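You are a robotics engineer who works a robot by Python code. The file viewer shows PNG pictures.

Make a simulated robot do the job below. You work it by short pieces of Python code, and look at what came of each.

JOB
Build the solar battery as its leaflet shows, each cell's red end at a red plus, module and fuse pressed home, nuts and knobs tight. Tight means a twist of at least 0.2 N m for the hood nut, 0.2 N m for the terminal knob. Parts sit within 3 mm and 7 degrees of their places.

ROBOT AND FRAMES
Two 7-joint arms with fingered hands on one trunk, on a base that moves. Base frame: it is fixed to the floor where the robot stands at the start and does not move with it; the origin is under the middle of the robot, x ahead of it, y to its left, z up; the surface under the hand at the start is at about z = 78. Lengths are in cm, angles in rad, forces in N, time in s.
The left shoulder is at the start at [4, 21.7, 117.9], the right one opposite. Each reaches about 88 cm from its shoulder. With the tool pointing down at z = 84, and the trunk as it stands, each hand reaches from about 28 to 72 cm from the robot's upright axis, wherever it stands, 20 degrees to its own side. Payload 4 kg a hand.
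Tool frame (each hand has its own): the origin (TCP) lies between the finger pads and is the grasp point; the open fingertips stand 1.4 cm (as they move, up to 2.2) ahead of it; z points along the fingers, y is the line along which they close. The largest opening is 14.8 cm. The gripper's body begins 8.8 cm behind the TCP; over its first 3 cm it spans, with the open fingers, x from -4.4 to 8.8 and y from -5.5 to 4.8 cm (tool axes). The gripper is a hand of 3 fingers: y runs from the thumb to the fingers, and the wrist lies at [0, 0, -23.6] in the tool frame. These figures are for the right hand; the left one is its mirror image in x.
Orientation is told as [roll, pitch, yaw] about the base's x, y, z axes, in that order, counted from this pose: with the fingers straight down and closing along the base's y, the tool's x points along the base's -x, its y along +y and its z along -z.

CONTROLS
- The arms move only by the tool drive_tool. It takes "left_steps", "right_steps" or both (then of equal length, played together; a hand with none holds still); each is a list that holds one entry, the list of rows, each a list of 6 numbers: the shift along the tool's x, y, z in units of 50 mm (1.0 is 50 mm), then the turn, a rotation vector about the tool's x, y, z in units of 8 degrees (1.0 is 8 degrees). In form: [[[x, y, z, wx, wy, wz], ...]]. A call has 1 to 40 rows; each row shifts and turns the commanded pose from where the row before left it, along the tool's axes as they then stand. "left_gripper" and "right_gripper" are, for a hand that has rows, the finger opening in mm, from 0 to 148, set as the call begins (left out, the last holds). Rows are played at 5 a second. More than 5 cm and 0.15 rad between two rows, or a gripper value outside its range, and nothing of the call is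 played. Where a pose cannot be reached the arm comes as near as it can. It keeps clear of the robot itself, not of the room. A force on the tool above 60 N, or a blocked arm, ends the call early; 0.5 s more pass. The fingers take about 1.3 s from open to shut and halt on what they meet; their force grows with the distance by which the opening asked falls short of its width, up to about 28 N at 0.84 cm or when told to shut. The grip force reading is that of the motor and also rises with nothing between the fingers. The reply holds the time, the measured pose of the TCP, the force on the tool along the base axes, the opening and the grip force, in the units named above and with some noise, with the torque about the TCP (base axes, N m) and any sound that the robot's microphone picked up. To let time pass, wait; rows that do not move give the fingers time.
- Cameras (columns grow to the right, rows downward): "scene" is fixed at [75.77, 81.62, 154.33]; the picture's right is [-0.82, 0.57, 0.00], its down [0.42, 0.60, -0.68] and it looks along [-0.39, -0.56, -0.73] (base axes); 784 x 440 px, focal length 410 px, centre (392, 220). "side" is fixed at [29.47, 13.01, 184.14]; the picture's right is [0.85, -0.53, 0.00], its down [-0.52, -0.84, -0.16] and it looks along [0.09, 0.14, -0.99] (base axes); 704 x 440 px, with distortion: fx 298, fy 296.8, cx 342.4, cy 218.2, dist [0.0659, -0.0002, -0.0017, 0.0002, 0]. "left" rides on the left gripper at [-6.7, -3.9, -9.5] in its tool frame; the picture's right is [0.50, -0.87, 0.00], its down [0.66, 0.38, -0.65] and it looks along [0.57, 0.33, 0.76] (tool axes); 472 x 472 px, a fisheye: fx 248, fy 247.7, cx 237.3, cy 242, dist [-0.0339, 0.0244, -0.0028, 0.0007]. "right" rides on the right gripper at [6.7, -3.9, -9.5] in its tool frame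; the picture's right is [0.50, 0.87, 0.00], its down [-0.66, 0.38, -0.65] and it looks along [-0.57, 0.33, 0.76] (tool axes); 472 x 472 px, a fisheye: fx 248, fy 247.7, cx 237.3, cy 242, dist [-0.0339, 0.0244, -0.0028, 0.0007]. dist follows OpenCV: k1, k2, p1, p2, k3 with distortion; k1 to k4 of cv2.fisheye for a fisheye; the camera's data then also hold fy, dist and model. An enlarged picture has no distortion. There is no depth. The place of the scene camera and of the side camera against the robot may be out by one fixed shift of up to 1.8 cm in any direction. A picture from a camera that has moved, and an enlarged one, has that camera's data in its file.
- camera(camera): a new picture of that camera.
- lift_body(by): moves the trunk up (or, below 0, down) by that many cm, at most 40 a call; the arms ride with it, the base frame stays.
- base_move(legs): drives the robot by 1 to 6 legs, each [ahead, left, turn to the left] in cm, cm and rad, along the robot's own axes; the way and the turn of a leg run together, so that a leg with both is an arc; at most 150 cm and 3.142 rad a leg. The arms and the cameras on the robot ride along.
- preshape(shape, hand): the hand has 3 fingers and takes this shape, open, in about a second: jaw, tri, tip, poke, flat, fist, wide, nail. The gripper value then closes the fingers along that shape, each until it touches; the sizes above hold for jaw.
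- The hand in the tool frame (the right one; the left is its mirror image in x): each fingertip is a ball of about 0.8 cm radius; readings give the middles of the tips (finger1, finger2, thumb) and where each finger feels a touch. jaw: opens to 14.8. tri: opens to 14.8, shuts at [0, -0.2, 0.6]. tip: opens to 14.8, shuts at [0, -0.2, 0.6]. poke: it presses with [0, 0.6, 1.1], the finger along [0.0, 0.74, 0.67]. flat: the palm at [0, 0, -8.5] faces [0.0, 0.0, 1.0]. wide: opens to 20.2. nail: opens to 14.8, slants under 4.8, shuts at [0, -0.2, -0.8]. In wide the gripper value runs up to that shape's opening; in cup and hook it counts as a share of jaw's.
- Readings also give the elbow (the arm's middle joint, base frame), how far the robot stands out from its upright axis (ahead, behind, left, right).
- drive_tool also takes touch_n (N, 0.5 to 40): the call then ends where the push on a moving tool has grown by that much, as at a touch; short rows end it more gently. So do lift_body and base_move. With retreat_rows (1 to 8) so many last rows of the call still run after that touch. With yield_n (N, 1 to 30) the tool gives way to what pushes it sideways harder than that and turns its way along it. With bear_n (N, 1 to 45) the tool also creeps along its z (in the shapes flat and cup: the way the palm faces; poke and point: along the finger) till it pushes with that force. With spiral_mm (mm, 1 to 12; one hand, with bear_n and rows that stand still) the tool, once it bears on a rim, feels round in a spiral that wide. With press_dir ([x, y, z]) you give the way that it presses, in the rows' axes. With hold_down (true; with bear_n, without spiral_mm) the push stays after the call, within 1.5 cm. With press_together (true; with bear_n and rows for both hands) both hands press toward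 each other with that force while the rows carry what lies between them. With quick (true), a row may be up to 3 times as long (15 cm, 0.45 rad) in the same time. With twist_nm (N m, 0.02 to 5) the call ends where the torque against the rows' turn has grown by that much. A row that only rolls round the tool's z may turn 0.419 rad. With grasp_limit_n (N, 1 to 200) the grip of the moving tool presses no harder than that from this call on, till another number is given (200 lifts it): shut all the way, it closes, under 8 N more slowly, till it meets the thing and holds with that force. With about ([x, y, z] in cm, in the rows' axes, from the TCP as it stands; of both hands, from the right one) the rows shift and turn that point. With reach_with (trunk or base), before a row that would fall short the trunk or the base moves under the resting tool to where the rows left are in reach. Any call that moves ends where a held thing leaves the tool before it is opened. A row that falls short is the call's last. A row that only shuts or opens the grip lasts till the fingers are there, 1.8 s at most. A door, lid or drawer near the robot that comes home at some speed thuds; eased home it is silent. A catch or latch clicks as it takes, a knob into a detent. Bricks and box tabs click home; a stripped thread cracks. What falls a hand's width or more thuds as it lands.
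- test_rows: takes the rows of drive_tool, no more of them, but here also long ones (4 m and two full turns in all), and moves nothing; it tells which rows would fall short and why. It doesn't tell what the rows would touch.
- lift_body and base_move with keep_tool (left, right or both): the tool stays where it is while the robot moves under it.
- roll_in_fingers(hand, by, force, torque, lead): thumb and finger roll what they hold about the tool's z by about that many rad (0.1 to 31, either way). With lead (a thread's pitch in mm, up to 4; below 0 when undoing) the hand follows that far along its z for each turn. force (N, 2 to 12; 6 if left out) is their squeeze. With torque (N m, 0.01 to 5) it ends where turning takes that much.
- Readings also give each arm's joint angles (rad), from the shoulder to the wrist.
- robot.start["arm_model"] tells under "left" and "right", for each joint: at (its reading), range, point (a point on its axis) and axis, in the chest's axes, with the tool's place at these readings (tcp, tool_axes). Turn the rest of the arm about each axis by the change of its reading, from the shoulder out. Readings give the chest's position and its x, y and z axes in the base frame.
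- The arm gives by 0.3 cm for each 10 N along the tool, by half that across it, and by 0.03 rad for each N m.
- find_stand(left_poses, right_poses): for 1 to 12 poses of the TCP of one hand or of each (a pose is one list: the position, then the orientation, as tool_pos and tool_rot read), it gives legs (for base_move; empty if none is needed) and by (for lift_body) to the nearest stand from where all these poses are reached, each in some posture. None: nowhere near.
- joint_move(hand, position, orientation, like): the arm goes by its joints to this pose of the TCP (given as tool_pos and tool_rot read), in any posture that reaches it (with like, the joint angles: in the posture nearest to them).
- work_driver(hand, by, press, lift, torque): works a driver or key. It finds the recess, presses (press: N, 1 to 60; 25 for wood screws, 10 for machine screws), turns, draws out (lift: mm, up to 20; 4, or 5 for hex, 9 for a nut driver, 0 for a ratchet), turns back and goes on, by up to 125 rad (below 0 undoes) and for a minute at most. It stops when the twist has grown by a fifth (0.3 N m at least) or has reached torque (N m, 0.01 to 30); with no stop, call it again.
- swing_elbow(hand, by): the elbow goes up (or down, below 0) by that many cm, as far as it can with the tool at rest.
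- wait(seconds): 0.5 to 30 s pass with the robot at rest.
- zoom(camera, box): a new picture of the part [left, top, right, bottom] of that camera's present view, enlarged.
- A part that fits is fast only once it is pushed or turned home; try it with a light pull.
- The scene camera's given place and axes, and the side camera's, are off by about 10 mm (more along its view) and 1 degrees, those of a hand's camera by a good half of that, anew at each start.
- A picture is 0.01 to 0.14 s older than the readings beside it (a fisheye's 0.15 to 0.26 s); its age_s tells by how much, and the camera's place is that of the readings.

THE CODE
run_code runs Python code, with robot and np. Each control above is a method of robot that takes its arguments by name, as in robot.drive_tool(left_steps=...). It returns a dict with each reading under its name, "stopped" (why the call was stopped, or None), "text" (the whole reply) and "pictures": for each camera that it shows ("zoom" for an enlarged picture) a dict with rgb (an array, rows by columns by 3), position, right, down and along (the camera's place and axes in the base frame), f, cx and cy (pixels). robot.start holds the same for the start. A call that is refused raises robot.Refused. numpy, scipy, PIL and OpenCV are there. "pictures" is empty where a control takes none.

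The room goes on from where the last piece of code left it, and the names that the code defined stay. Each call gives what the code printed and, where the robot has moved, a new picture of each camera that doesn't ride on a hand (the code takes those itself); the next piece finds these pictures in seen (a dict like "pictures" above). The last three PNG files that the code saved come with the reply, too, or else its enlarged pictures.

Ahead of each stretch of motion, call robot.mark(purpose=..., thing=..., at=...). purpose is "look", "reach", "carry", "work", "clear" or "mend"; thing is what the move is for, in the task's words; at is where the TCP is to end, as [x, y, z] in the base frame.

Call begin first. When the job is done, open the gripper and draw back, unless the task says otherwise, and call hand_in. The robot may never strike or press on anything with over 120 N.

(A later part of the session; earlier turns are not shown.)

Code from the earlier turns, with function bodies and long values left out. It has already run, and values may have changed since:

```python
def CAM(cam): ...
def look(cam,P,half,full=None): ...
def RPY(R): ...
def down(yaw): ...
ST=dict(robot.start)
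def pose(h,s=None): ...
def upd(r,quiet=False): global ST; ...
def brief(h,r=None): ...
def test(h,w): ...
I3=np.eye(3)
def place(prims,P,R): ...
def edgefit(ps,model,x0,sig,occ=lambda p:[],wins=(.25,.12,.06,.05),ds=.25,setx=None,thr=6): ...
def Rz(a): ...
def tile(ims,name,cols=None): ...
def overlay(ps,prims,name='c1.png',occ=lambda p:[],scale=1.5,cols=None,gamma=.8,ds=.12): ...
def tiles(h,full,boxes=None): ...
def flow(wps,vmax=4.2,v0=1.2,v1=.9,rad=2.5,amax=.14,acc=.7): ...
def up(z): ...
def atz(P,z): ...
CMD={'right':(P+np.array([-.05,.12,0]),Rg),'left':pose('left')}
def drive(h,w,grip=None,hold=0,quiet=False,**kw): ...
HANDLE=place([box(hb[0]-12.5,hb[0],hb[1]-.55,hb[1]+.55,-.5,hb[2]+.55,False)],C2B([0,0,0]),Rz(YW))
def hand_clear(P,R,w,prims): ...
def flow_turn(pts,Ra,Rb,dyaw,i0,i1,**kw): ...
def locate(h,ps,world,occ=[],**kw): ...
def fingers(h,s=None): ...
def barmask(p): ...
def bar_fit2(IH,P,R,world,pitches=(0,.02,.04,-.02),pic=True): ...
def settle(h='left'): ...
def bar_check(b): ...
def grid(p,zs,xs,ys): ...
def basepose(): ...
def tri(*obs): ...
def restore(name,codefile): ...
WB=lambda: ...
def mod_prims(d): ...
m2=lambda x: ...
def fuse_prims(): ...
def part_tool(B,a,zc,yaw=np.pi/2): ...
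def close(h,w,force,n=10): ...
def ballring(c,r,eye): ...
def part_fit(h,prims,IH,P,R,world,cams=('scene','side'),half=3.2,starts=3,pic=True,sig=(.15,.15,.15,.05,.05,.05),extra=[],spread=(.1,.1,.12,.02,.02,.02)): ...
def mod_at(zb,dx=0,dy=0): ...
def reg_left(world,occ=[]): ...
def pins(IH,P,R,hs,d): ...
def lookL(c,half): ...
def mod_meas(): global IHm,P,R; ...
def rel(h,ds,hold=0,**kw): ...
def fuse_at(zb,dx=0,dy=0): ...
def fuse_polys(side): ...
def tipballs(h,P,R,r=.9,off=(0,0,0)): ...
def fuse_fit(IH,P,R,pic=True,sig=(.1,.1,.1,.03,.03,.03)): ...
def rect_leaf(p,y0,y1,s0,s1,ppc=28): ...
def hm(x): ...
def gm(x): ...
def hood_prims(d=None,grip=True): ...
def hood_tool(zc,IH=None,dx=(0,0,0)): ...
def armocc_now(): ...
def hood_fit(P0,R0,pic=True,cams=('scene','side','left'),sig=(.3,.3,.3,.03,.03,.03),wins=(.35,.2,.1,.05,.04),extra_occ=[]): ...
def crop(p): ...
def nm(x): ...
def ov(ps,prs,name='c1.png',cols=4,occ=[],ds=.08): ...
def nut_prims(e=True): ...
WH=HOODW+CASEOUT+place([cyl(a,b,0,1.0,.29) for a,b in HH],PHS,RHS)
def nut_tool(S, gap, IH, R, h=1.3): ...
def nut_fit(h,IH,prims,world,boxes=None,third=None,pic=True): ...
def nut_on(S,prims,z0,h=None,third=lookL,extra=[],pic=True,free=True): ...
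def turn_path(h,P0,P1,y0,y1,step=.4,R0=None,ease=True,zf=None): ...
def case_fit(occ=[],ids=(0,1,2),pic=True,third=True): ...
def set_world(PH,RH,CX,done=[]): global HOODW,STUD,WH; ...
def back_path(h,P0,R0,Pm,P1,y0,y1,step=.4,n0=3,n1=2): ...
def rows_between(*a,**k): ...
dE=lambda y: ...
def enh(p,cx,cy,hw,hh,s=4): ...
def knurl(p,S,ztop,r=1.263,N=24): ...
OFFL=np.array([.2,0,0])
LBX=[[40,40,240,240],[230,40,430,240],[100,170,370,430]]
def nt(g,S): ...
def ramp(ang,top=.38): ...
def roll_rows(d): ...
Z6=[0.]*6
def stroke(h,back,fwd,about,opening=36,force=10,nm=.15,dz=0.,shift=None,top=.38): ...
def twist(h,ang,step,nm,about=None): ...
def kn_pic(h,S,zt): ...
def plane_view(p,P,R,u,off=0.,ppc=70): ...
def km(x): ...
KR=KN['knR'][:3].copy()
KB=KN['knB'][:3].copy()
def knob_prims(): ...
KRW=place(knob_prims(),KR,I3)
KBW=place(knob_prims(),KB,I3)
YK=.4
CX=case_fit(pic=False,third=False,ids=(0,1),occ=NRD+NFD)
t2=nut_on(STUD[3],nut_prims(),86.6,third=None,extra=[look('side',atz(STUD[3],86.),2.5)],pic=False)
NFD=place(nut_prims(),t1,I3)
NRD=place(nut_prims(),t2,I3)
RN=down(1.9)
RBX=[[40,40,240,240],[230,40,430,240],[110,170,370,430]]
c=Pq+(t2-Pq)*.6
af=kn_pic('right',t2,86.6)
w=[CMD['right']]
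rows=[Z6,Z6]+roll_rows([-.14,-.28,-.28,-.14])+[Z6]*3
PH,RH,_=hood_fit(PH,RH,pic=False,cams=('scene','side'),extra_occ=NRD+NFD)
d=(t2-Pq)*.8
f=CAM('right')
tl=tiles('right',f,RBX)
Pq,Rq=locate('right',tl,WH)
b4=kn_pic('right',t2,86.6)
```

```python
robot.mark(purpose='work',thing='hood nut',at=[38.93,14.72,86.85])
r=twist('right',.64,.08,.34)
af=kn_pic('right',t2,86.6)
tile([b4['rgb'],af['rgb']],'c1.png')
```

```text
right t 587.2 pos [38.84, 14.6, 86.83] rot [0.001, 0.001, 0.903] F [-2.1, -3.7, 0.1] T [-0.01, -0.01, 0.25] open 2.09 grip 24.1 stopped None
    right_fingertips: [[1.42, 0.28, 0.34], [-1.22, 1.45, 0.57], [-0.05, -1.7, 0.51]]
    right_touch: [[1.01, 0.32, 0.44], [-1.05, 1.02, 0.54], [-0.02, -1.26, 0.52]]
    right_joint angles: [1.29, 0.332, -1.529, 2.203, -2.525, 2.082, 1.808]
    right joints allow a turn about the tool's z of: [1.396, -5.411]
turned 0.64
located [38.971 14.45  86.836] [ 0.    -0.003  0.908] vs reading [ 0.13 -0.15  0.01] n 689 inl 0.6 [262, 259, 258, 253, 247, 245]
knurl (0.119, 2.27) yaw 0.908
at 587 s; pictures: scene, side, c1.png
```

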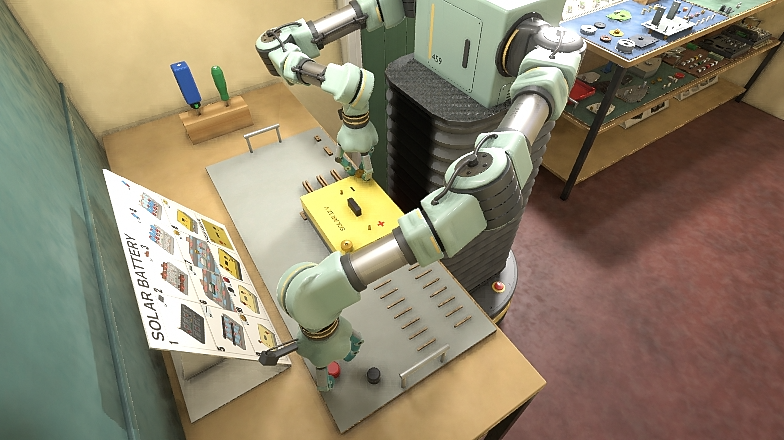

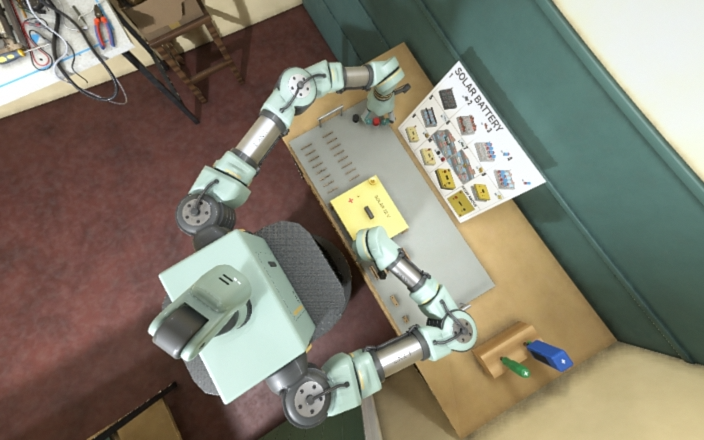

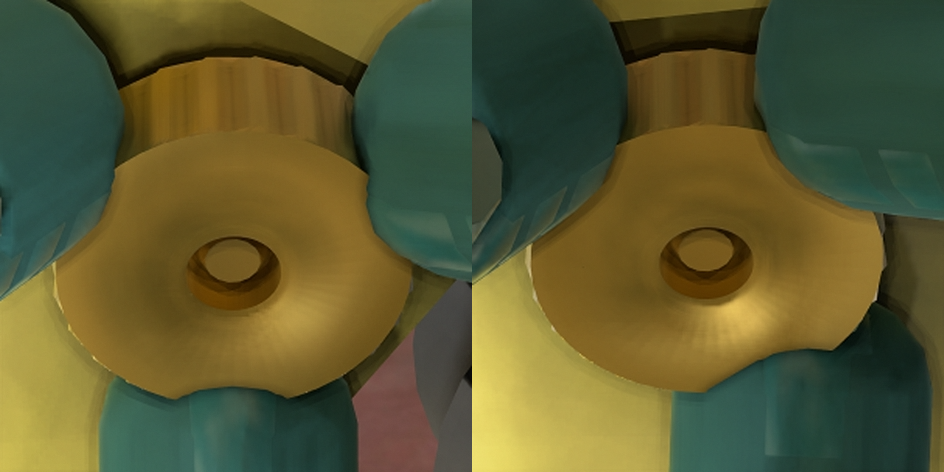

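```python
Pr,Rr_=pose('right');CMD['right']=(Pr,Rr_)
park=np.array([44,-9,93.]);Rp=down(1.25)
w=[CMD['right']]*3+flow([CMD['right'],(Pr+up(4.),Rr_),(park,Rp)],v0=.7,v1=1.,rad=2.5)[1:]
robot.mark(purpose='clear',thing='hood nut',at=list(map(float,park)))
drive('right',w,grip=40,hold=2)
f=CAM('left');tl=tiles('left',f,LBX);Pq,Rq=locate('left',tl,WH+KRW+KBW);print('knob in tool',Rq.T@(KR-Pq))
CMD['left']=(Pq,Rq);RK=down(YK)
c=KR-RK@np.array([-.05,.12,0])
w=[CMD['left']]+[(atz(c,z),RK) for z in(82.8,82.0,81.3,80.9,80.72)]
robot.mark(purpose='reach',thing='red terminal knob',at=list(map(float,atz(KR,80.75))))
drive('left',w,hold=1,touch_n=2.5)
if not ST['stopped']:
    rel('left',[],hold=3,left_gripper=0.,grasp_limit_n=10)
    if ST['left_finger_force']<8:settle()
f=CAM('left');tl=tiles('left',f,[[160,160,310,310],[100,170,370,430]])
Pq,Rq=locate('left',tl,WH+KBW,occ=KRW)
a=look('scene',KR-up(.9),3.);b=look('side',KR-up(.9),3.)
x,info=edgefit([tl[0],a,b],lambda x:place(knob_prims(),KR+x,I3),[0,0,0],[.3,.3,.05],occ=lambda p:armocc_now()+fingers('left'),wins=(.3,.15,.08,.05),ds=.05);print(x.round(2),info,Rq.T@(KR+x-Pq))
ov(tl[:1]+[a,b],[place(knob_prims(),KR+x,I3)]*3)
```

```text
right t 591.7 pos [44.08, -8.73, 92.97] rot [-0.001, -0.009, 1.247] F [0.5, 0.3, -0.1] T [-0.01, 0.03, 0.0] open 3.98 grip 0.0 stopped None
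    right_mean force: [-0.06, -0.24, -0.01]
    right_fingertips: [[2.45, 1.4, 0.49], [-2.48, 1.39, 0.64], [0.05, -2.79, 0.55]]
    right_joint angles: [1.494, 1.03, -1.515, 2.225, -2.234, 1.923, 0.894]
    right joints allow a turn about the tool's z of: [2.618, -4.014]
    err [ 0.08  0.27 -0.03] [ 0.008 -0.004 -0.003] rows 14
located [68.358 52.32  83.466] [0.001 0.004 0.388] vs reading [ 0.04  0.13 -0.02] n 239 inl 0.76 [132, 131, 131, 130, 129, 128]
knob in tool [-0.148  0.177  2.582]
left t 593.4 pos [68.33, 52.34, 80.71] rot [0.0, 0.006, 0.396] F [0.1, -0.6, -0.1] T [0.05, -0.05, 0.0] open 4.4 grip 0.0 stopped None
    left_fingertips: [[-2.5, 1.52, 0.57], [2.64, 1.35, 0.65], [0.01, -2.98, 0.55]]
    left_joint angles: [1.496, 0.525, -2.009, 0.792, -1.674, 1.41, -1.349]
    left joints allow a turn about the tool's z of: [1.571, -4.363]
    err [-0.09 -0.07 -0.01] [-0.002  0.006 -0.004] rows 6
left t 595.2 pos [68.31, 52.35, 80.7] rot [0.0, 0.006, 0.396] F [1.0, 0.1, -0.4] T [-0.02, 0.02, 0.0] open 2.17 grip 7.0 stopped None
    left_mean force: [0.06, -0.12, 0.05]
    left_fingertips: [[-1.6, 0.94, 0.46], [1.63, 0.9, 0.6], [0.02, -1.86, 0.63]]
    left_touch: [[-1.08, 0.75, 0.51], [1.24, 0.48, 0.57], [-0.05, -1.19, 0.58]]
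    left_joint angles: [1.496, 0.525, -2.009, 0.794, -1.674, 1.41, -1.349]
    left joints allow a turn about the tool's z of: [1.571, -4.363]
located [68.446 52.423 80.731] [0.003 0.005 0.399] vs reading [0.13 0.07 0.03] n 133 inl 0.83 [74, 73, 72, 72, 72, 72]
[0.01 0.06 0.05] {'n': 534, 'inl': 0.91, 'sd': array([0.004, 0.003, 0.005])} [-0.052  0.173 -0.207]
at 596 s; pictures: scene, side, c1.png
```

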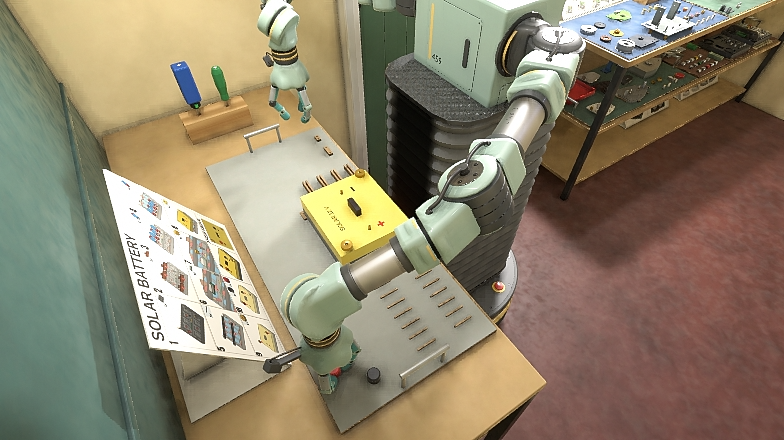

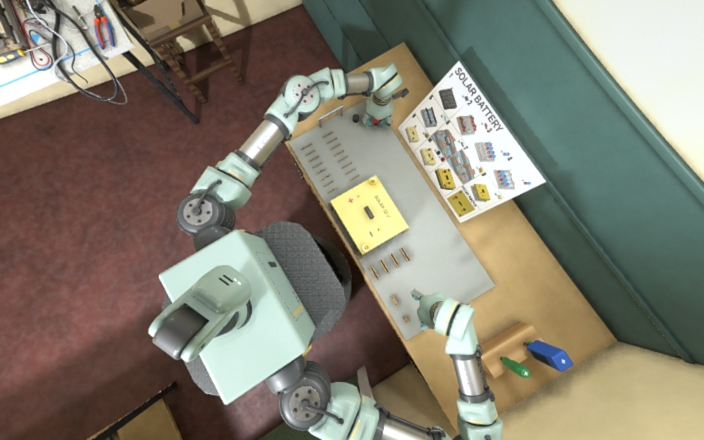

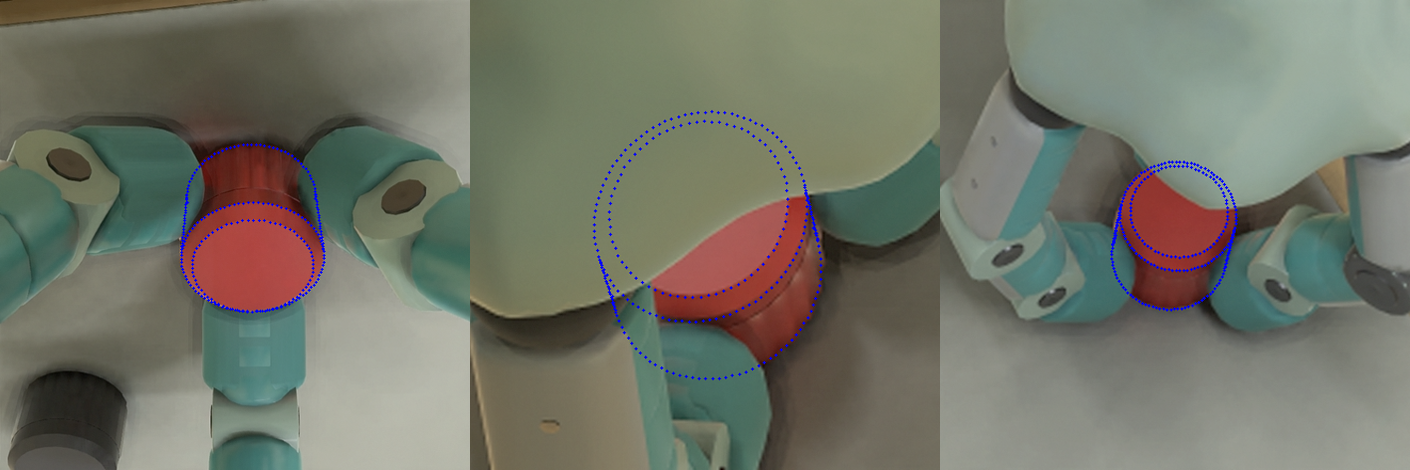

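```python
PH,RH,_=hood_fit(PH,RH,pic=False,cams=('scene','side'),extra_occ=NRD+NFD);set_world(PH,RH,CX);CX=case_fit(pic=False,third=False,ids=(0,1),occ=NRD+NFD);set_world(PH,RH,CX)
t1=nut_on(STUD[2],nut_prims(),86.6,third=None,extra=[look('side',atz(STUD[2],86.),2.5)],pic=False)
t2=nut_on(STUD[3],nut_prims(),86.6,third=None,extra=[look('side',atz(STUD[3],86.),2.5)],pic=False)
NFD=place(nut_prims(),t1,I3);NRD=place(nut_prims(),t2,I3);set_world(PH,RH,CX,NFD+NRD)
x[2]=0;IHk=(Rq.T@(KR+x-Pq),Rq.T@I3);CMD['left']=(Pq,Rq)
YP=3.55
Ph,Rh=nut_tool(STUD[0],.5,IHk,down(YP),h=2.02);Ph=Ph-np.array([.05,.12,0])
w=flow_turn([Pq,atz(Pq,82.),atz(Pq+(Ph-Pq)*.22,89.),atz(Ph,90.8),Ph],Rq,Rh,YP-RPY(Rq)[2],1,3,v0=.7,v1=.6,rad=1.6,vmax=3.8,acc=.5,amax=.147)
print(len(w),[hand_clear(P,R,2.2,WH+KBW) for P,R in w]);ok=test('left',w)
if ok:
    robot.mark(purpose='carry',thing='red terminal knob',at=list(map(float,Ph-up(1.15)-OFFL)))
    drive('left',w,hold=4)
    IHk,Pq,Rq=nut_fit('left',IHk,knob_prims(),WH,boxes=LBX)
    print('off stud',(Pq+Rq@IHk[0]-STUD[0]).round(3))
```

```text
hood top in case [0.082 0.061 5.919] rot [-0.09  0.12  0.02] 2035 0.77
holes off [[0.09, 0.06, 5.61], [0.08, 0.06, 5.63], [0.09, 0.05, 5.59], [0.07, 0.07, 5.65]]
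case [0.05  0.018 0.002] {'n': 1111, 'inl': 0.87, 'sd': array([0.002, 0.004, 0.   ])}
top (case) [6.956 9.193 7.221] [0.1 0.2] 714 0.95
top (case) [-6.89  -9.212  7.239] [0.1 0.1] 697 0.91
26 [3.44, 3.76, 4.6, 5.39, 5.7, 6.37, 7.33, 8.48, 9.59, 10.33, 9.18, 8.09, 7.05, 6.04, 5.11, 4.1, 3.19, 2.52, 2.2, 2.21, 2.37, 2.76, 2.8, 3.02, 2.2, 1.63]
every row is in reach
left t 602.4 pos [46.48, 30.86, 88.76] rot [0.004, 0.011, -2.732] F [-0.3, -0.4, -0.7] T [-0.01, 0.01, 0.01] open 2.2 grip 7.4 stopped None
    left_mean force: [-0.11, 0.04, -0.3]
    left_fingertips: [[-1.6, 0.94, 0.46], [1.63, 0.9, 0.6], [0.02, -1.86, 0.63]]
    left_touch: [[-1.05, 0.7, 0.47], [1.21, 0.61, 0.64], [-0.07, -1.34, 0.61]]
    left_joint angles: [1.522, 0.618, -1.693, 2.1, -2.241, 1.759, 2.93]
    left joints allow a turn about the tool's z of: [6.109, -0.524]
    err [-0.01 -0.2   0.02] [ 0.001 -0.006  0.001] rows 29
located [46.573 31.1   88.638] [ 0.002  0.009 -2.731] vs reading [ 0.09  0.24 -0.12] n 401 inl 0.8 [204, 204, 203, 202, 201, 200]
in hand [-0.089  0.145 -0.224] [-0.6  0. ] 813 0.98 top (case) [0.035 7.148 9.502] axis deg [-0.4  0.5]
off stud [-0.013 -0.07   2.492]
at 602 s; pictures: scene, side, c1.png
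```

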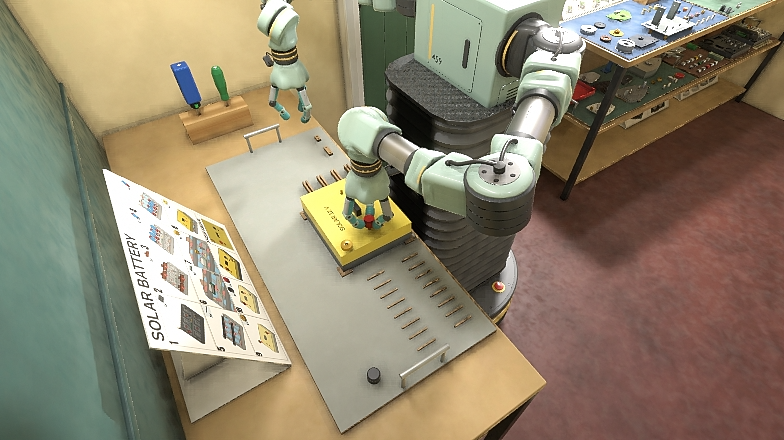

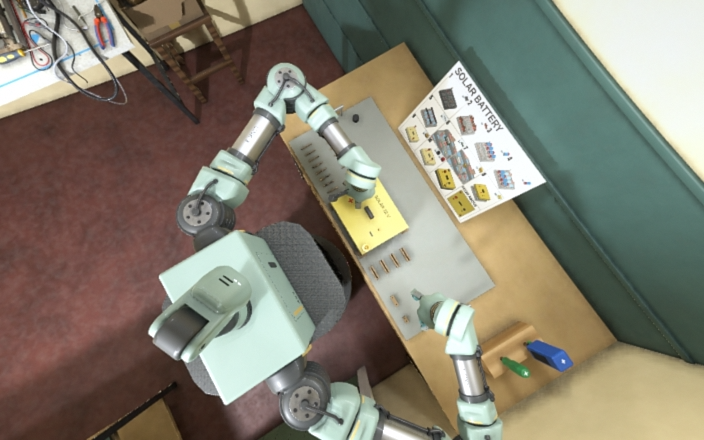

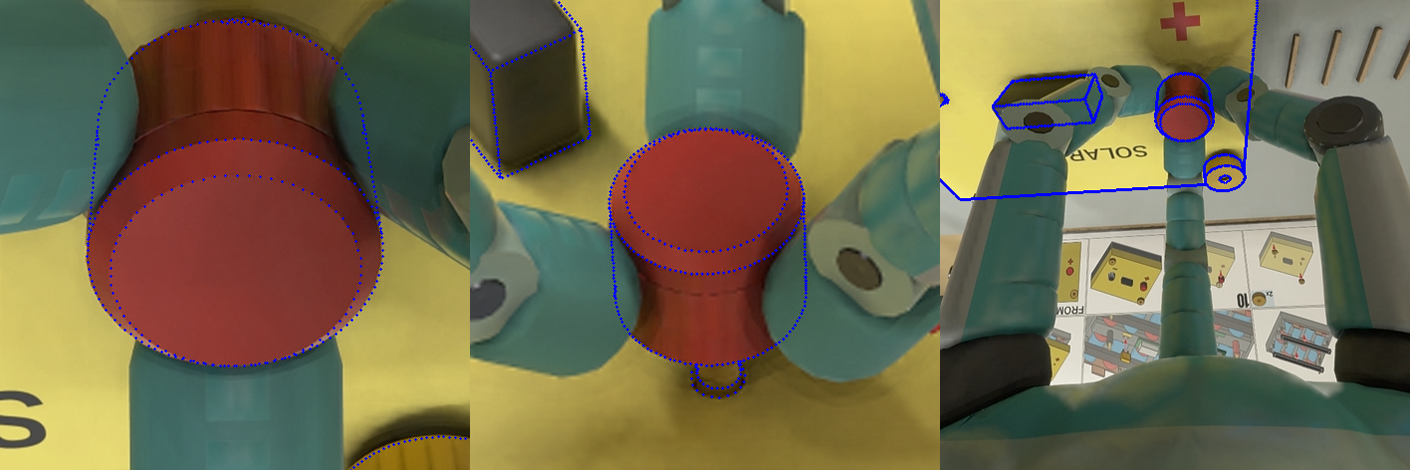

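```python
r=rel('left',[[0,.04,-.15],[0,.02,-.15]]+[[0,0,-.15]]*8,hold=1,touch_n=2.5)
IHk,Pq,Rq=nut_fit('left',IHk,knob_prims(),WH,boxes=LBX)
print('off stud',(Pq+Rq@IHk[0]-STUD[0]).round(3))
```

```text
left t 604.9 pos [46.47, 30.95, 87.39] rot [0.004, 0.011, -2.732] F [-0.2, -0.3, -0.7] T [-0.01, 0.0, 0.0] open 2.29 grip 7.4 stopped stopped in row 10 (left hand): the force on the tool changed by as much as was asked; the commanded pose now lies on the row's line, as far along as the tool got
    left_fingertips: [[-1.6, 0.94, 0.46], [1.61, 0.91, 0.53], [0.0, -1.77, 0.5]]
    left_touch: [[-1.12, 0.74, 0.45], [1.19, 0.51, 0.47], [-0.07, -1.17, 0.53]]
    left_joint angles: [1.491, 0.616, -1.71, 2.087, -2.267, 1.731, 2.939]
    left joints allow a turn about the tool's z of: [6.283, -0.524]
    stopped in row 10 (left hand): the force on the tool changed by as much as was asked; the commanded pose now lies on the row's line, as far along as the tool got
located [46.607 31.18  87.404] [ 0.002  0.008 -2.731] vs reading [0.14 0.23 0.01] n 351 inl 0.87 [178, 178, 175, 174, 169, 167]
in hand [-0.131  0.179 -0.281] [ 0.8 -0.3] 820 0.99 top (case) [0.043 7.18  8.325] axis deg [ 0.2 -0.2]
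off stud [-0.004 -0.038  1.315]
at 605 s; pictures: scene, side, c1.png
```

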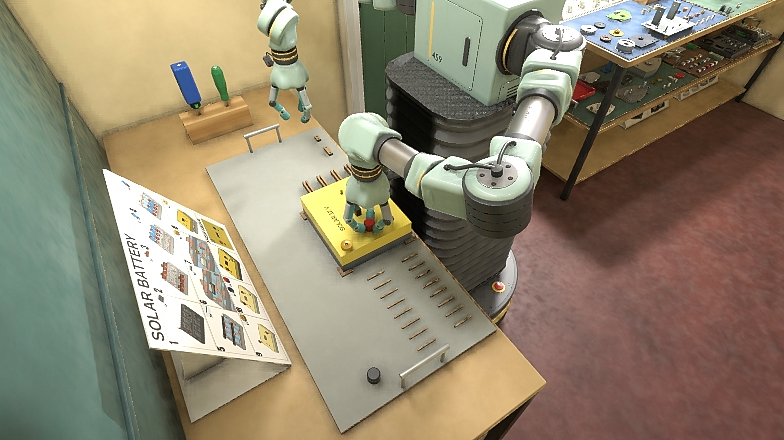

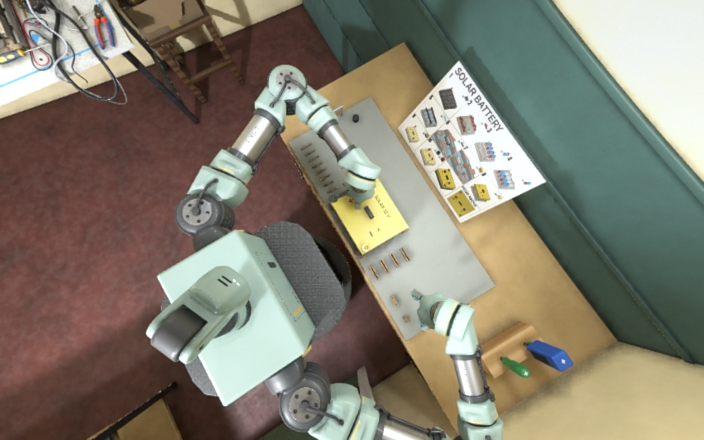

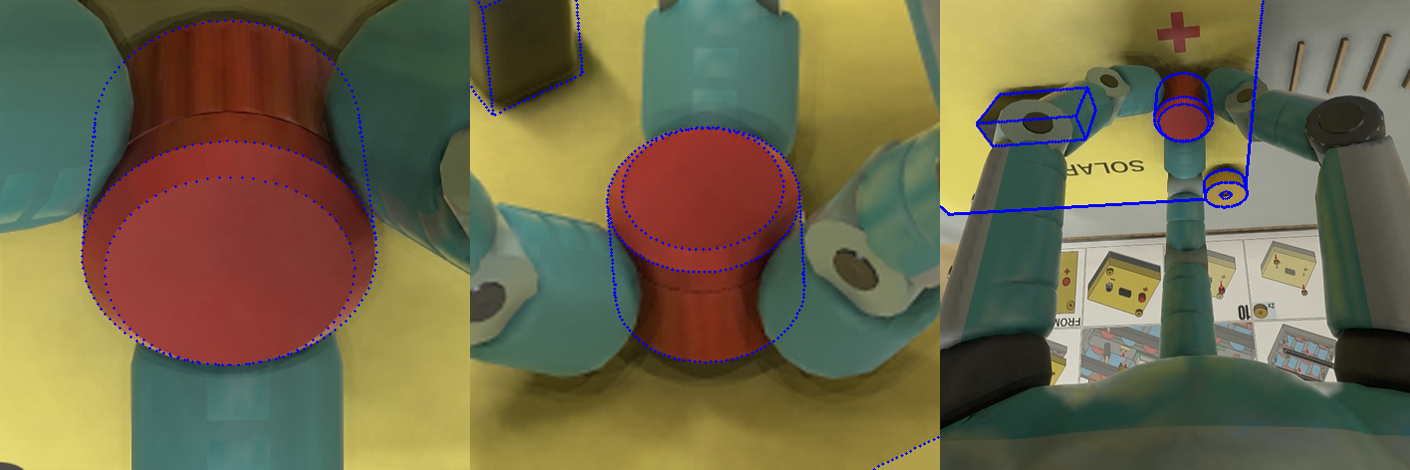

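```python
def stroke2(h,back,fwd,about,opening=34,force=10,nm=.15,dz=0.,lift=1.1,shift=None,top=.38):
    if back:
        n=int(np.ceil((back-.56)/.4));a=(back-.56)/n
        rows=[Z6]+roll_rows([-.14,-.14]+[-a]*n+[-.14,-.14])
        rows[1][2]=rows[2][2]=-lift/2/5;rows[-1][2]=rows[-2][2]=(lift+dz)/2/5
        if shift is not None:
            Rend=Rz(back)@pose(h)[1];s=Rend.T@np.array([shift[0],shift[1],0.])/5;rows[-2][0],rows[-2][1]=float(s[0]),float(s[1])
        r=upd(robot.drive_tool(**{h+'_steps':[rows],h+'_gripper':float(opening)},about=about),True)
        print('  back',ST['time_s'],ST[h+'_tool_pos'],ST[h+'_tool_rot'],ST[h+'_force'],ST[h+'_opening'],r.get(h+'_touch'),r['stopped'])
        if r['stopped']:return False
        r=upd(robot.drive_tool(**{h+'_steps':[[Z6]*2],h+'_gripper':0.},grasp_limit_n=force),True)
        print('  grip',ST['time_s'],ST[h+'_force'],ST[h+'_opening'],ST[h+'_finger_force'],r.get(h+'_touch'))
    if fwd:
        y0=ST[h+'_tool_rot'][2];rows=roll_rows(ramp(fwd,top))
        if not back:rows[0][2]=dz/5
        r=upd(robot.drive_tool(**{h+'_steps':[rows]},twist_nm=nm,about=about),True)
        print('  turn',ST['time_s'],round((y0-ST[h+'_tool_rot'][2])%(2*np.pi),2),ST[h+'_tool_pos'],'F',ST[h+'_force'],'T',ST[h+'_wrist_torque'],r.get(h+'_touch'),r['stopped'],[l for l in r['text'].split('\n') if 'heard' in l])
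    return not r['stopped']
print(np.round(ramp(5.),3))
AB=[-.08,.14,0.]
robot.mark(purpose='work',thing='red terminal knob',at=[46.47,30.9,87.15])
ok=stroke2('left',0,5.,AB,dz=.1)
settle()
IHk,Pq,Rq=nut_fit('left',IHk,knob_prims(),WH,boxes=LBX)
print('off stud',(Pq+Rq@IHk[0]-STUD[0]).round(3))
```

```text
[0.13  0.251 0.353 0.353 0.353 0.353 0.353 0.353 0.353 0.353 0.353 0.353 0.353 0.353 0.251 0.13 ]
  turn 608.8 5.0 [46.34, 30.86, 87.36] F [1.3, -0.2, 0.2] T [0.0, 0.01, 0.05] [[-1.06, 0.65, 0.64], [1.14, 0.59, 0.63], [0.01, -1.12, 0.48]] None []
located [46.338 31.099 87.333] [ 0.005 -0.004 -1.444] vs reading [-0.    0.24 -0.01] n 288 inl 0.86 [140, 139, 133, 129, 127, 126]
in hand [-0.17   0.236 -0.288] [0.  0.5] 664 0.88 top (case) [0.078 7.178 8.264] axis deg [0.  0.3]
off stud [ 0.031 -0.041  1.254]
at 609 s; pictures: scene, side, c1.png
```

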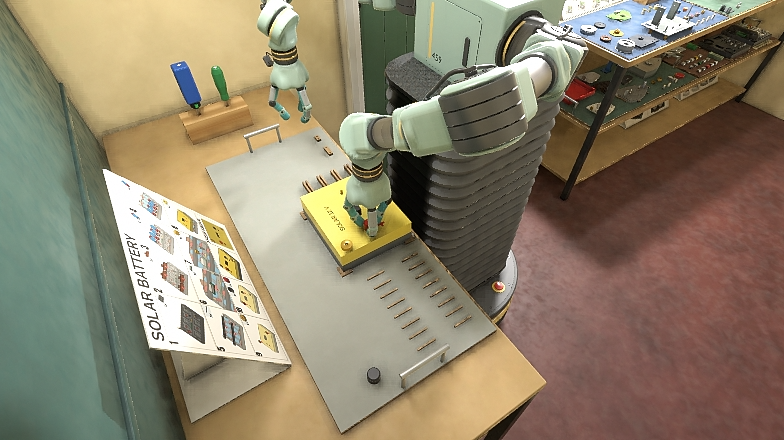

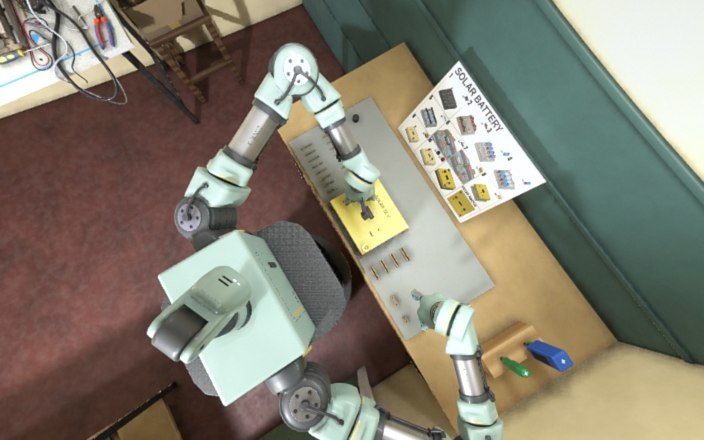

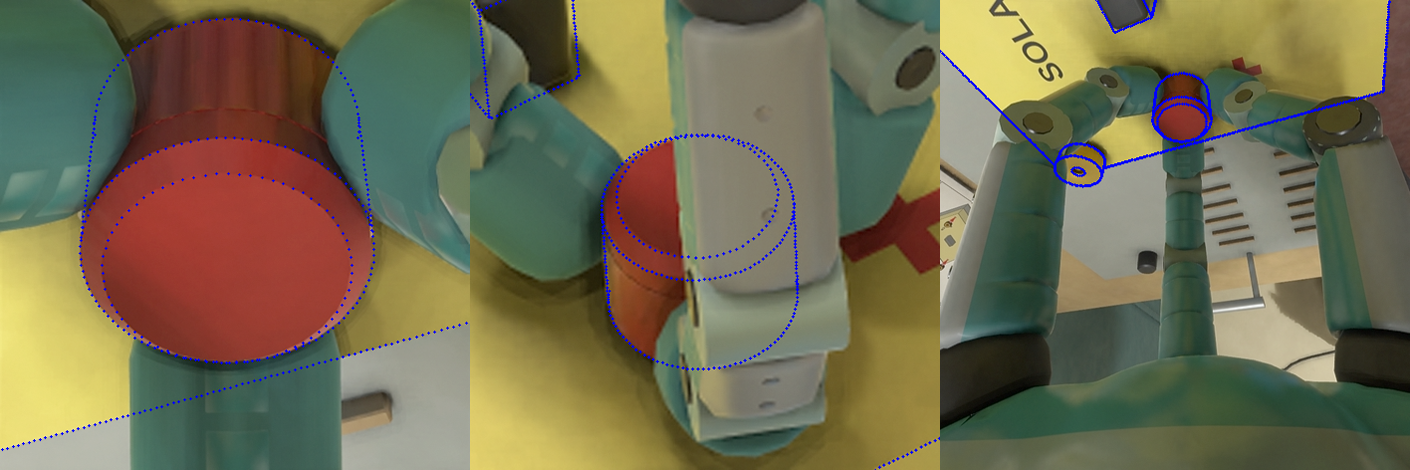

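```python
for i in range(3):
    ok=stroke2('left',5.,5.,AB,dz=.05,nm=.13)
    if not ok:break
settle()
IHk,Pq,Rq=nut_fit('left',(IHk[0]+up(.08),IHk[1]),knob_prims(),WH,boxes=LBX)
print('off stud',(Pq+Rq@IHk[0]-STUD[0]).round(3))
```

```text
back 614.1 [46.47, 31.1, 87.31] [0.003, 0.007, -2.729] [0.4, 0.5, -0.6] 3.47 None None
  grip 616.0 [0.4, -0.5, 0.1] 2.06 8.5 [[-1.18, 0.57, 0.66], [1.17, 0.75, 0.57], [0.06, -1.18, 0.52]]
  turn 620.5 5.0 [46.31, 30.85, 87.29] F [2.3, 0.0, -1.9] T [-0.03, 0.01, 0.04] [[-1.18, 0.57, 0.56], [1.03, 0.71, 0.58], [0.06, -1.17, 0.42]] None []
  back 625.6 [46.36, 30.93, 87.36] [0.0, 0.011, -2.729] [-0.9, -0.6, 0.3] 3.31 None None
  grip 626.9 [0.0, 0.1, 0.8] 2.22 9.7 [[-1.04, 0.7, 0.56], [1.23, 0.63, 0.63], [-0.12, -1.3, 0.53]]
  turn 630.7 5.0 [46.33, 30.78, 87.25] F [4.5, -1.1, -0.3] T [-0.02, -0.02, 0.01] [[-1.16, 0.81, 0.61], [1.23, 0.69, 0.48], [-0.09, -1.24, 0.5]] None []
  back 636.2 [46.64, 30.97, 87.24] [-0.001, 0.01, -2.729] [0.4, -0.5, 0.6] 3.32 None None
  grip 637.4 [-0.2, -0.3, -0.2] 1.97 7.2 [[-1.16, 0.73, 0.62], [0.99, 0.74, 0.6], [0.12, -1.21, 0.61]]
  turn 641.3 5.0 [46.31, 30.93, 87.14] F [2.0, -0.7, 0.0] T [0.0, 0.0, 0.02] [[-1.19, 0.69, 0.59], [1.17, 0.62, 0.62], [0.06, -1.05, 0.62]] None []
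located [46.327 31.107 87.055] [-0.002 -0.002 -1.442] vs reading [ 0.03  0.18 -0.08] n 285 inl 0.89 [140, 137, 132, 130, 122, 119]
in hand [-0.178  0.247 -0.329] [-0.2 -0.1] 648 0.83 top (case) [0.081 7.18  8.025] axis deg [0.3 0.2]
off stud [ 0.035 -0.039  1.015]
at 642 s; pictures: scene, side, c1.png
```

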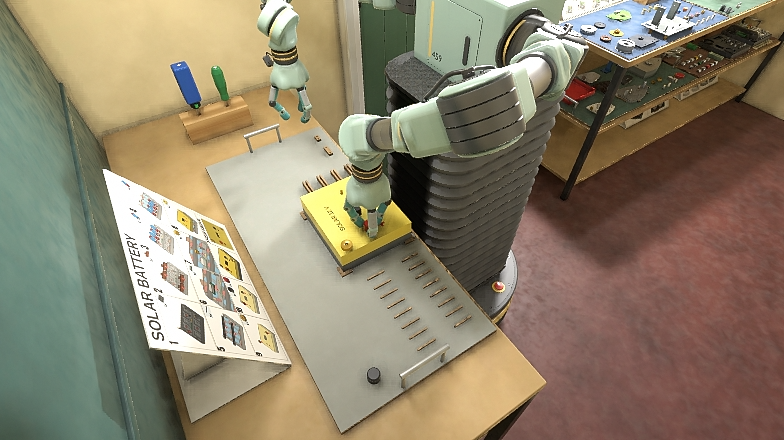

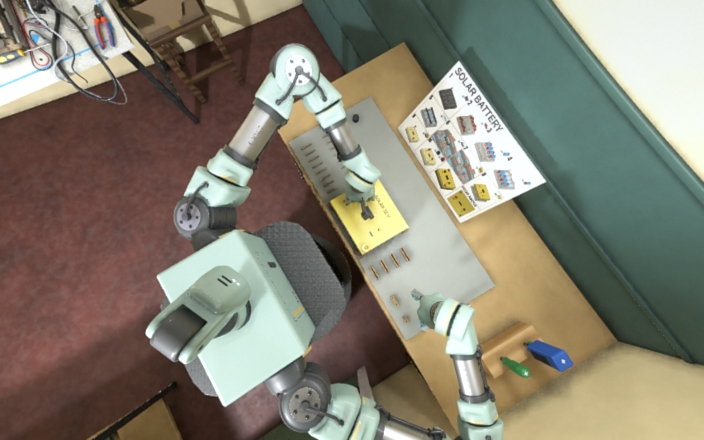

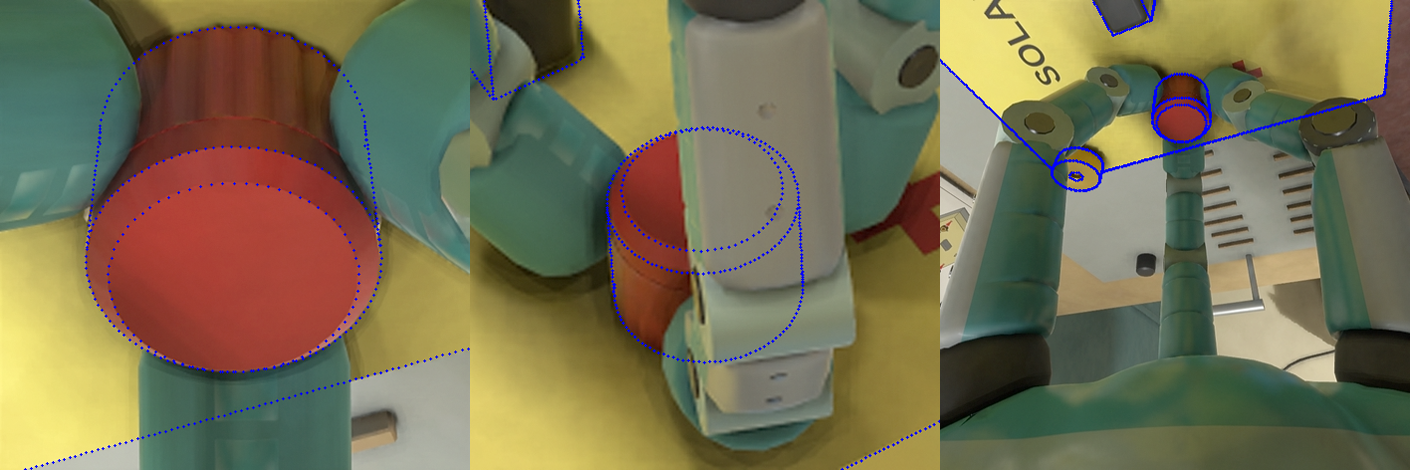

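```python
ok=stroke2('left',5.,5.,AB,dz=-.03,nm=.13,shift=(.03,0))
settle();brief('left')
IHk,Pq,Rq=nut_fit('left',(IHk[0]+up(.08),IHk[1]),knob_prims(),WH,boxes=LBX)
print('off stud',(Pq+Rq@IHk[0]-STUD[0]).round(3))
```

```text
back 646.6 [46.53, 30.99, 87.23] [0.001, 0.009, -2.725] [-0.9, 0.7, 0.3] 3.36 None None
  grip 648.0 [0.5, 0.0, -0.5] 2.27 7.7 [[-1.09, 0.65, 0.5], [1.24, 0.63, 0.53], [-0.09, -1.19, 0.59]]
  turn 651.8 5.0 [46.32, 30.97, 87.19] F [0.3, 0.7, 0.8] T [0.02, 0.03, 0.02] [[-1.18, 0.68, 0.43], [1.17, 0.6, 0.59], [-0.11, -1.05, 0.62]] None []
left t 652.3 pos [46.33, 30.97, 87.19] rot [0.01, 0.001, -1.443] F [-0.2, 1.2, 0.5] T [0.01, -0.01, 0.03] open 2.2 grip 6.7 stopped None
    left_mean force: [-0.55, 0.54, -0.46]
    left_fingertips: [[-1.56, 0.97, 0.5], [1.54, 0.94, 0.6], [0.02, -1.75, 0.63]]
    left_touch: [[-1.16, 0.7, 0.46], [1.17, 0.63, 0.54], [-0.09, -1.1, 0.59]]
    left_joint angles: [1.871, 0.461, -2.257, 2.087, -1.918, 1.133, -1.77]
located [46.326 31.061 87.054] [ 0.001 -0.001 -1.441] vs reading [-0.    0.09 -0.14] n 279 inl 0.88 [135, 134, 131, 130, 130, 129]
in hand [-0.137  0.244 -0.259] [-0.2 -0.3] 675 0.88 top (case) [0.072 7.174 7.955] axis deg [-0.1  0.5]
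off stud [ 0.025 -0.045  0.945]
at 652 s; pictures: scene, side, c1.png
```

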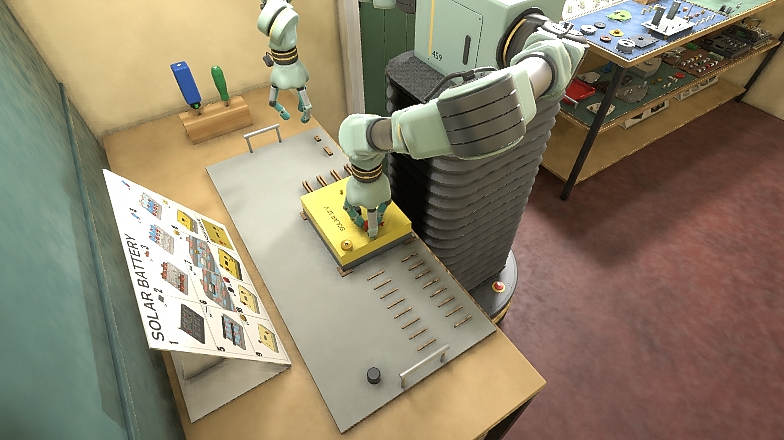

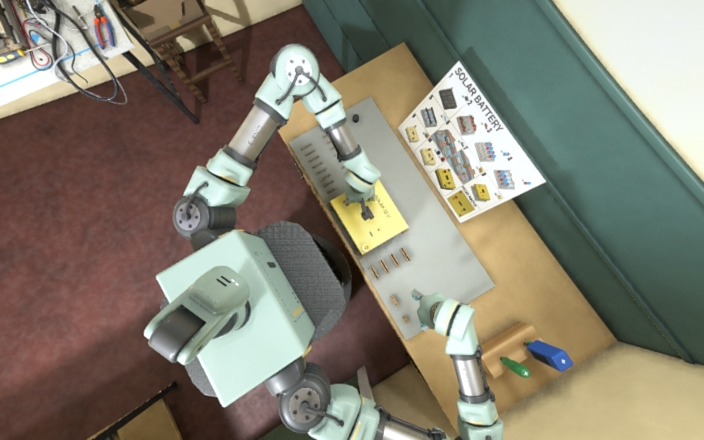

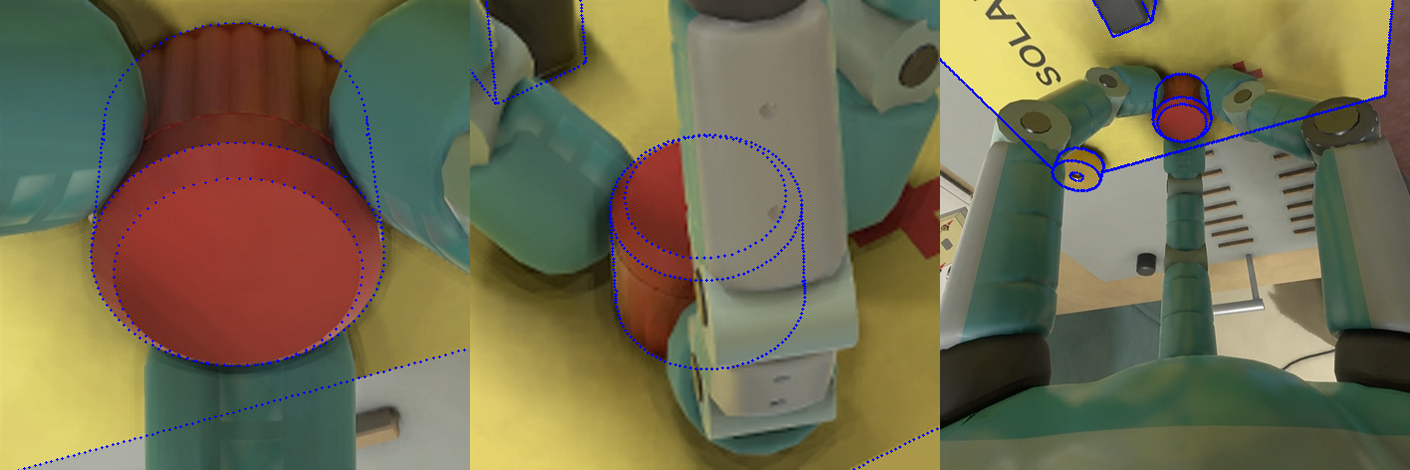

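```python
ok=stroke2('left',2.9,0,AB,force=24,dz=0.)
for i in range(3):
    if ST['left_finger_force']>20:break
    settle()
r=twist('left',3.3,.1,.3,AB)
IHk,Pq,Rq=nut_fit('left',IHk,knob_prims(),WH,boxes=LBX)
print('off stud',(Pq+Rq@IHk[0]-STUD[0]).round(3))
```

```text
back 655.8 [46.65, 30.81, 87.25] [-0.009, -0.004, 1.459] [-0.3, 0.9, 0.0] 3.38 None None
  grip 657.5 [0.3, 1.3, -0.6] 2.12 16.9 [[-1.14, 0.68, 0.54], [1.1, 0.75, 0.52], [0.12, -1.07, 0.46]]
left t 664.2 pos [46.28, 30.64, 87.16] rot [0.004, -0.007, -0.518] F [-2.6, -1.0, 0.2] T [-0.02, -0.05, 0.3] open 2.01 grip 24.4 stopped stopped in row 21 (left hand): the torque grew by the amount asked; the commanded pose is now the measured one
    left_fingertips: [[-1.57, 1.05, 0.56], [1.56, 0.66, 0.56], [0.01, -1.37, 0.53]]
    left_touch: [[-1.13, 0.81, 0.63], [1.19, 0.59, 0.52], [0.06, -0.84, 0.47]]
    left_joint angles: [1.778, 0.503, -2.149, 2.08, -2.004, 1.253, -0.888]
    left joints allow a turn about the tool's z of: [2.094, -4.538]
    stopped in row 21 (left hand): the torque grew by the amount asked; the commanded pose is now the measured one
turned 1.98
located [46.252 30.364 87.272] [-0.001 -0.004 -0.529] vs reading [-0.03 -0.28  0.11] n 218 inl 0.65 [75, 72, 68, 68, 63, 61]
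in hand [-0.146  0.426 -0.166] [0.6 0.8] 563 0.89 top (case) [0.088 6.875 8.079] axis deg [0.5 0.4]
off stud [ 0.033 -0.344  1.069]
at 664 s; pictures: scene, side, c1.png
```

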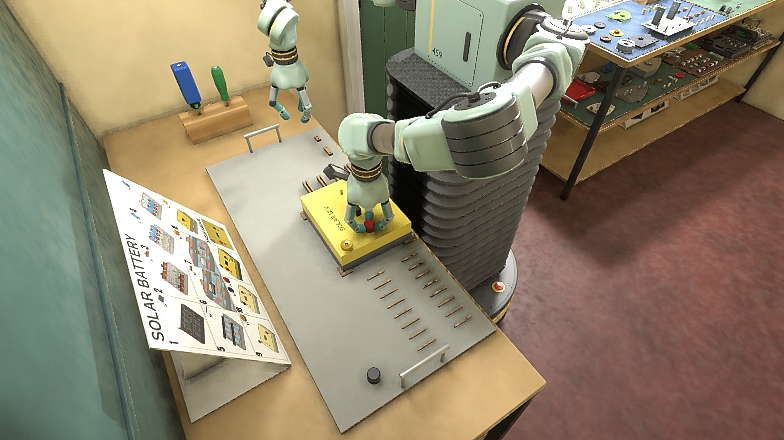

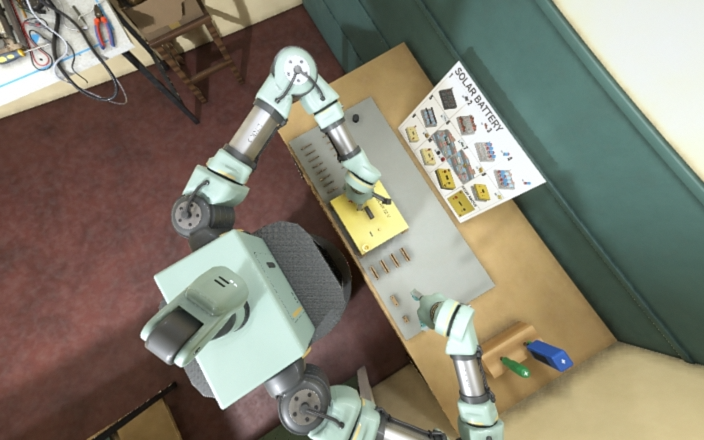

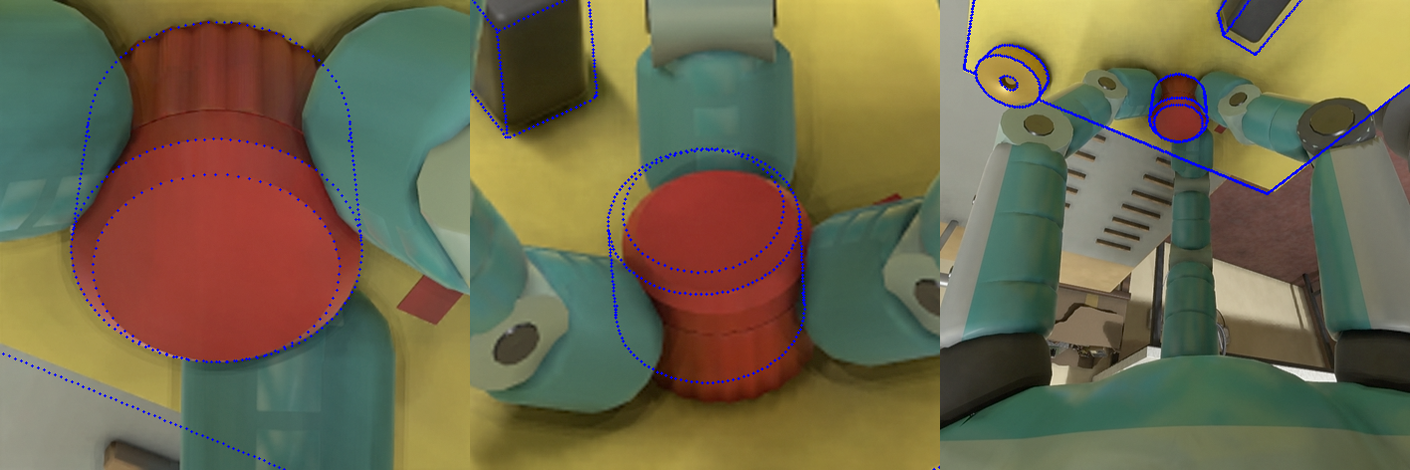

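```python
KRD=place(knob_prims(),atz(STUD[0],87.3),I3)
Pl,Rl=pose('left');CMD['left']=(Pl,Rl);YK=.7
hov=atz(KB,83.3)-down(YK)@np.array([-.05,.12,0])-np.array([.05,.15,-.1])
w=[CMD['left']]*2+flow_turn([Pl,Pl+up(3.2),atz(Pl+(hov-Pl)*.93,89.),hov],Rl,down(YK),YK-RPY(Rl)[2],1,2,v0=.6,v1=.7,rad=2,amax=.145)[1:]
print(len(w),[hand_clear(P,R,4.2,WH+KBW+HANDLE) for P,R in w],hand_clear(atz(KB,80.7),down(YK),4.2,HANDLE));ok=test('left',w)
robot.mark(purpose='clear',thing='red terminal knob',at=list(map(float,Pl+up(3.2))))
drive('left',w[:5],grip=33,quiet=True)
robot.mark(purpose='reach',thing='black terminal knob',at=list(map(float,atz(KB,80.75))))
drive('left',w[4:],grip=43,hold=3)
PH,RH,_=hood_fit(PH,RH,pic=False,cams=('scene','side'),extra_occ=NRD+NFD+KRD);set_world(PH,RH,CX);CX=case_fit(pic=False,third=False,ids=(1,),occ=NRD+NFD+KRD);set_world(PH,RH,CX)
t1=nut_on(STUD[2],nut_prims(),86.6,third=None,extra=[look('side',atz(STUD[2],86.),2.5)],pic=False)
t2=nut_on(STUD[3],nut_prims(),86.6,third=None,extra=[look('side',atz(STUD[3],86.),2.5)],pic=False)
t3=nut_on(STUD[0],knob_prims(),87.3,third=None,extra=[look('side',atz(STUD[0],86.3),2.5)])
NFD=place(nut_prims(),t1,I3);NRD=place(nut_prims(),t2,I3);KRD=place(knob_prims(),t3,I3);set_world(PH,RH,CX,NFD+NRD+KRD)
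f=CAM('left');tl=tiles('left',f,LBX)
Pq,Rq=locate('left',tl,WH+KBW)
print('knob in tool',Rq.T@(KB-Pq))
overlay(tl,WH+KBW,occ=lambda p:fingers('left'),scale=1.3,name='c2.png')
```

```text
16 [0.31, 0.31, 0.86, 1.53, 2.4, 3.07, 2.84, 4.11, 6.61, 9.6, 8.34, 6.06, 4.06, 3.07, 2.27, 1.74] 3.19
every row is in reach
left t 670.6 pos [63.15, 57.27, 83.31] rot [-0.001, 0.002, 0.686] F [0.4, -1.1, -0.2] T [0.01, 0.0, -0.01] open 4.21 grip 0.1 stopped None
    left_mean force: [-0.11, 0.11, 0.16]
    left_fingertips: [[-2.53, 1.62, 0.6], [2.47, 1.41, 0.58], [-0.03, -2.97, 0.53]]
    left_joint angles: [1.595, 0.752, -2.098, 1.133, -1.689, 1.318, -0.932]
    left joints allow a turn about the tool's z of: [1.92, -4.014]
    err [ 0.45 -0.17 -0.09] [-0.002  0.001 -0.014] rows 14
hood top in case [0.098 0.033 5.927] rot [-0.03  0.06  0.08] 2076 0.81
holes off [[0.1, 0.03, 5.62], [0.1, 0.03, 5.63], [0.1, 0.03, 5.61], [0.1, 0.03, 5.64]]
case [ 0.05  -0.054  0.003] {'n': 1127, 'inl': 0.97, 'sd': array([0.002, 0.003, 0.   ])}
top (case) [6.946 9.161 7.222] [0.2 0.4] 710 0.94
top (case) [-6.878 -9.26   7.239] [0.2 0.2] 687 0.93
top (case) [0.038 7.154 7.935] [-0.3 -0.1] 920 0.94
located [63.161 57.384 83.103] [0.001 0.003 0.689] vs reading [ 0.01  0.11 -0.21] n 148 inl 0.67 [76, 75, 74, 73, 71, 71]
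knob in tool [0.13  0.543 2.217]
at 671 s; pictures: scene, side, c1.png, c2.png
```

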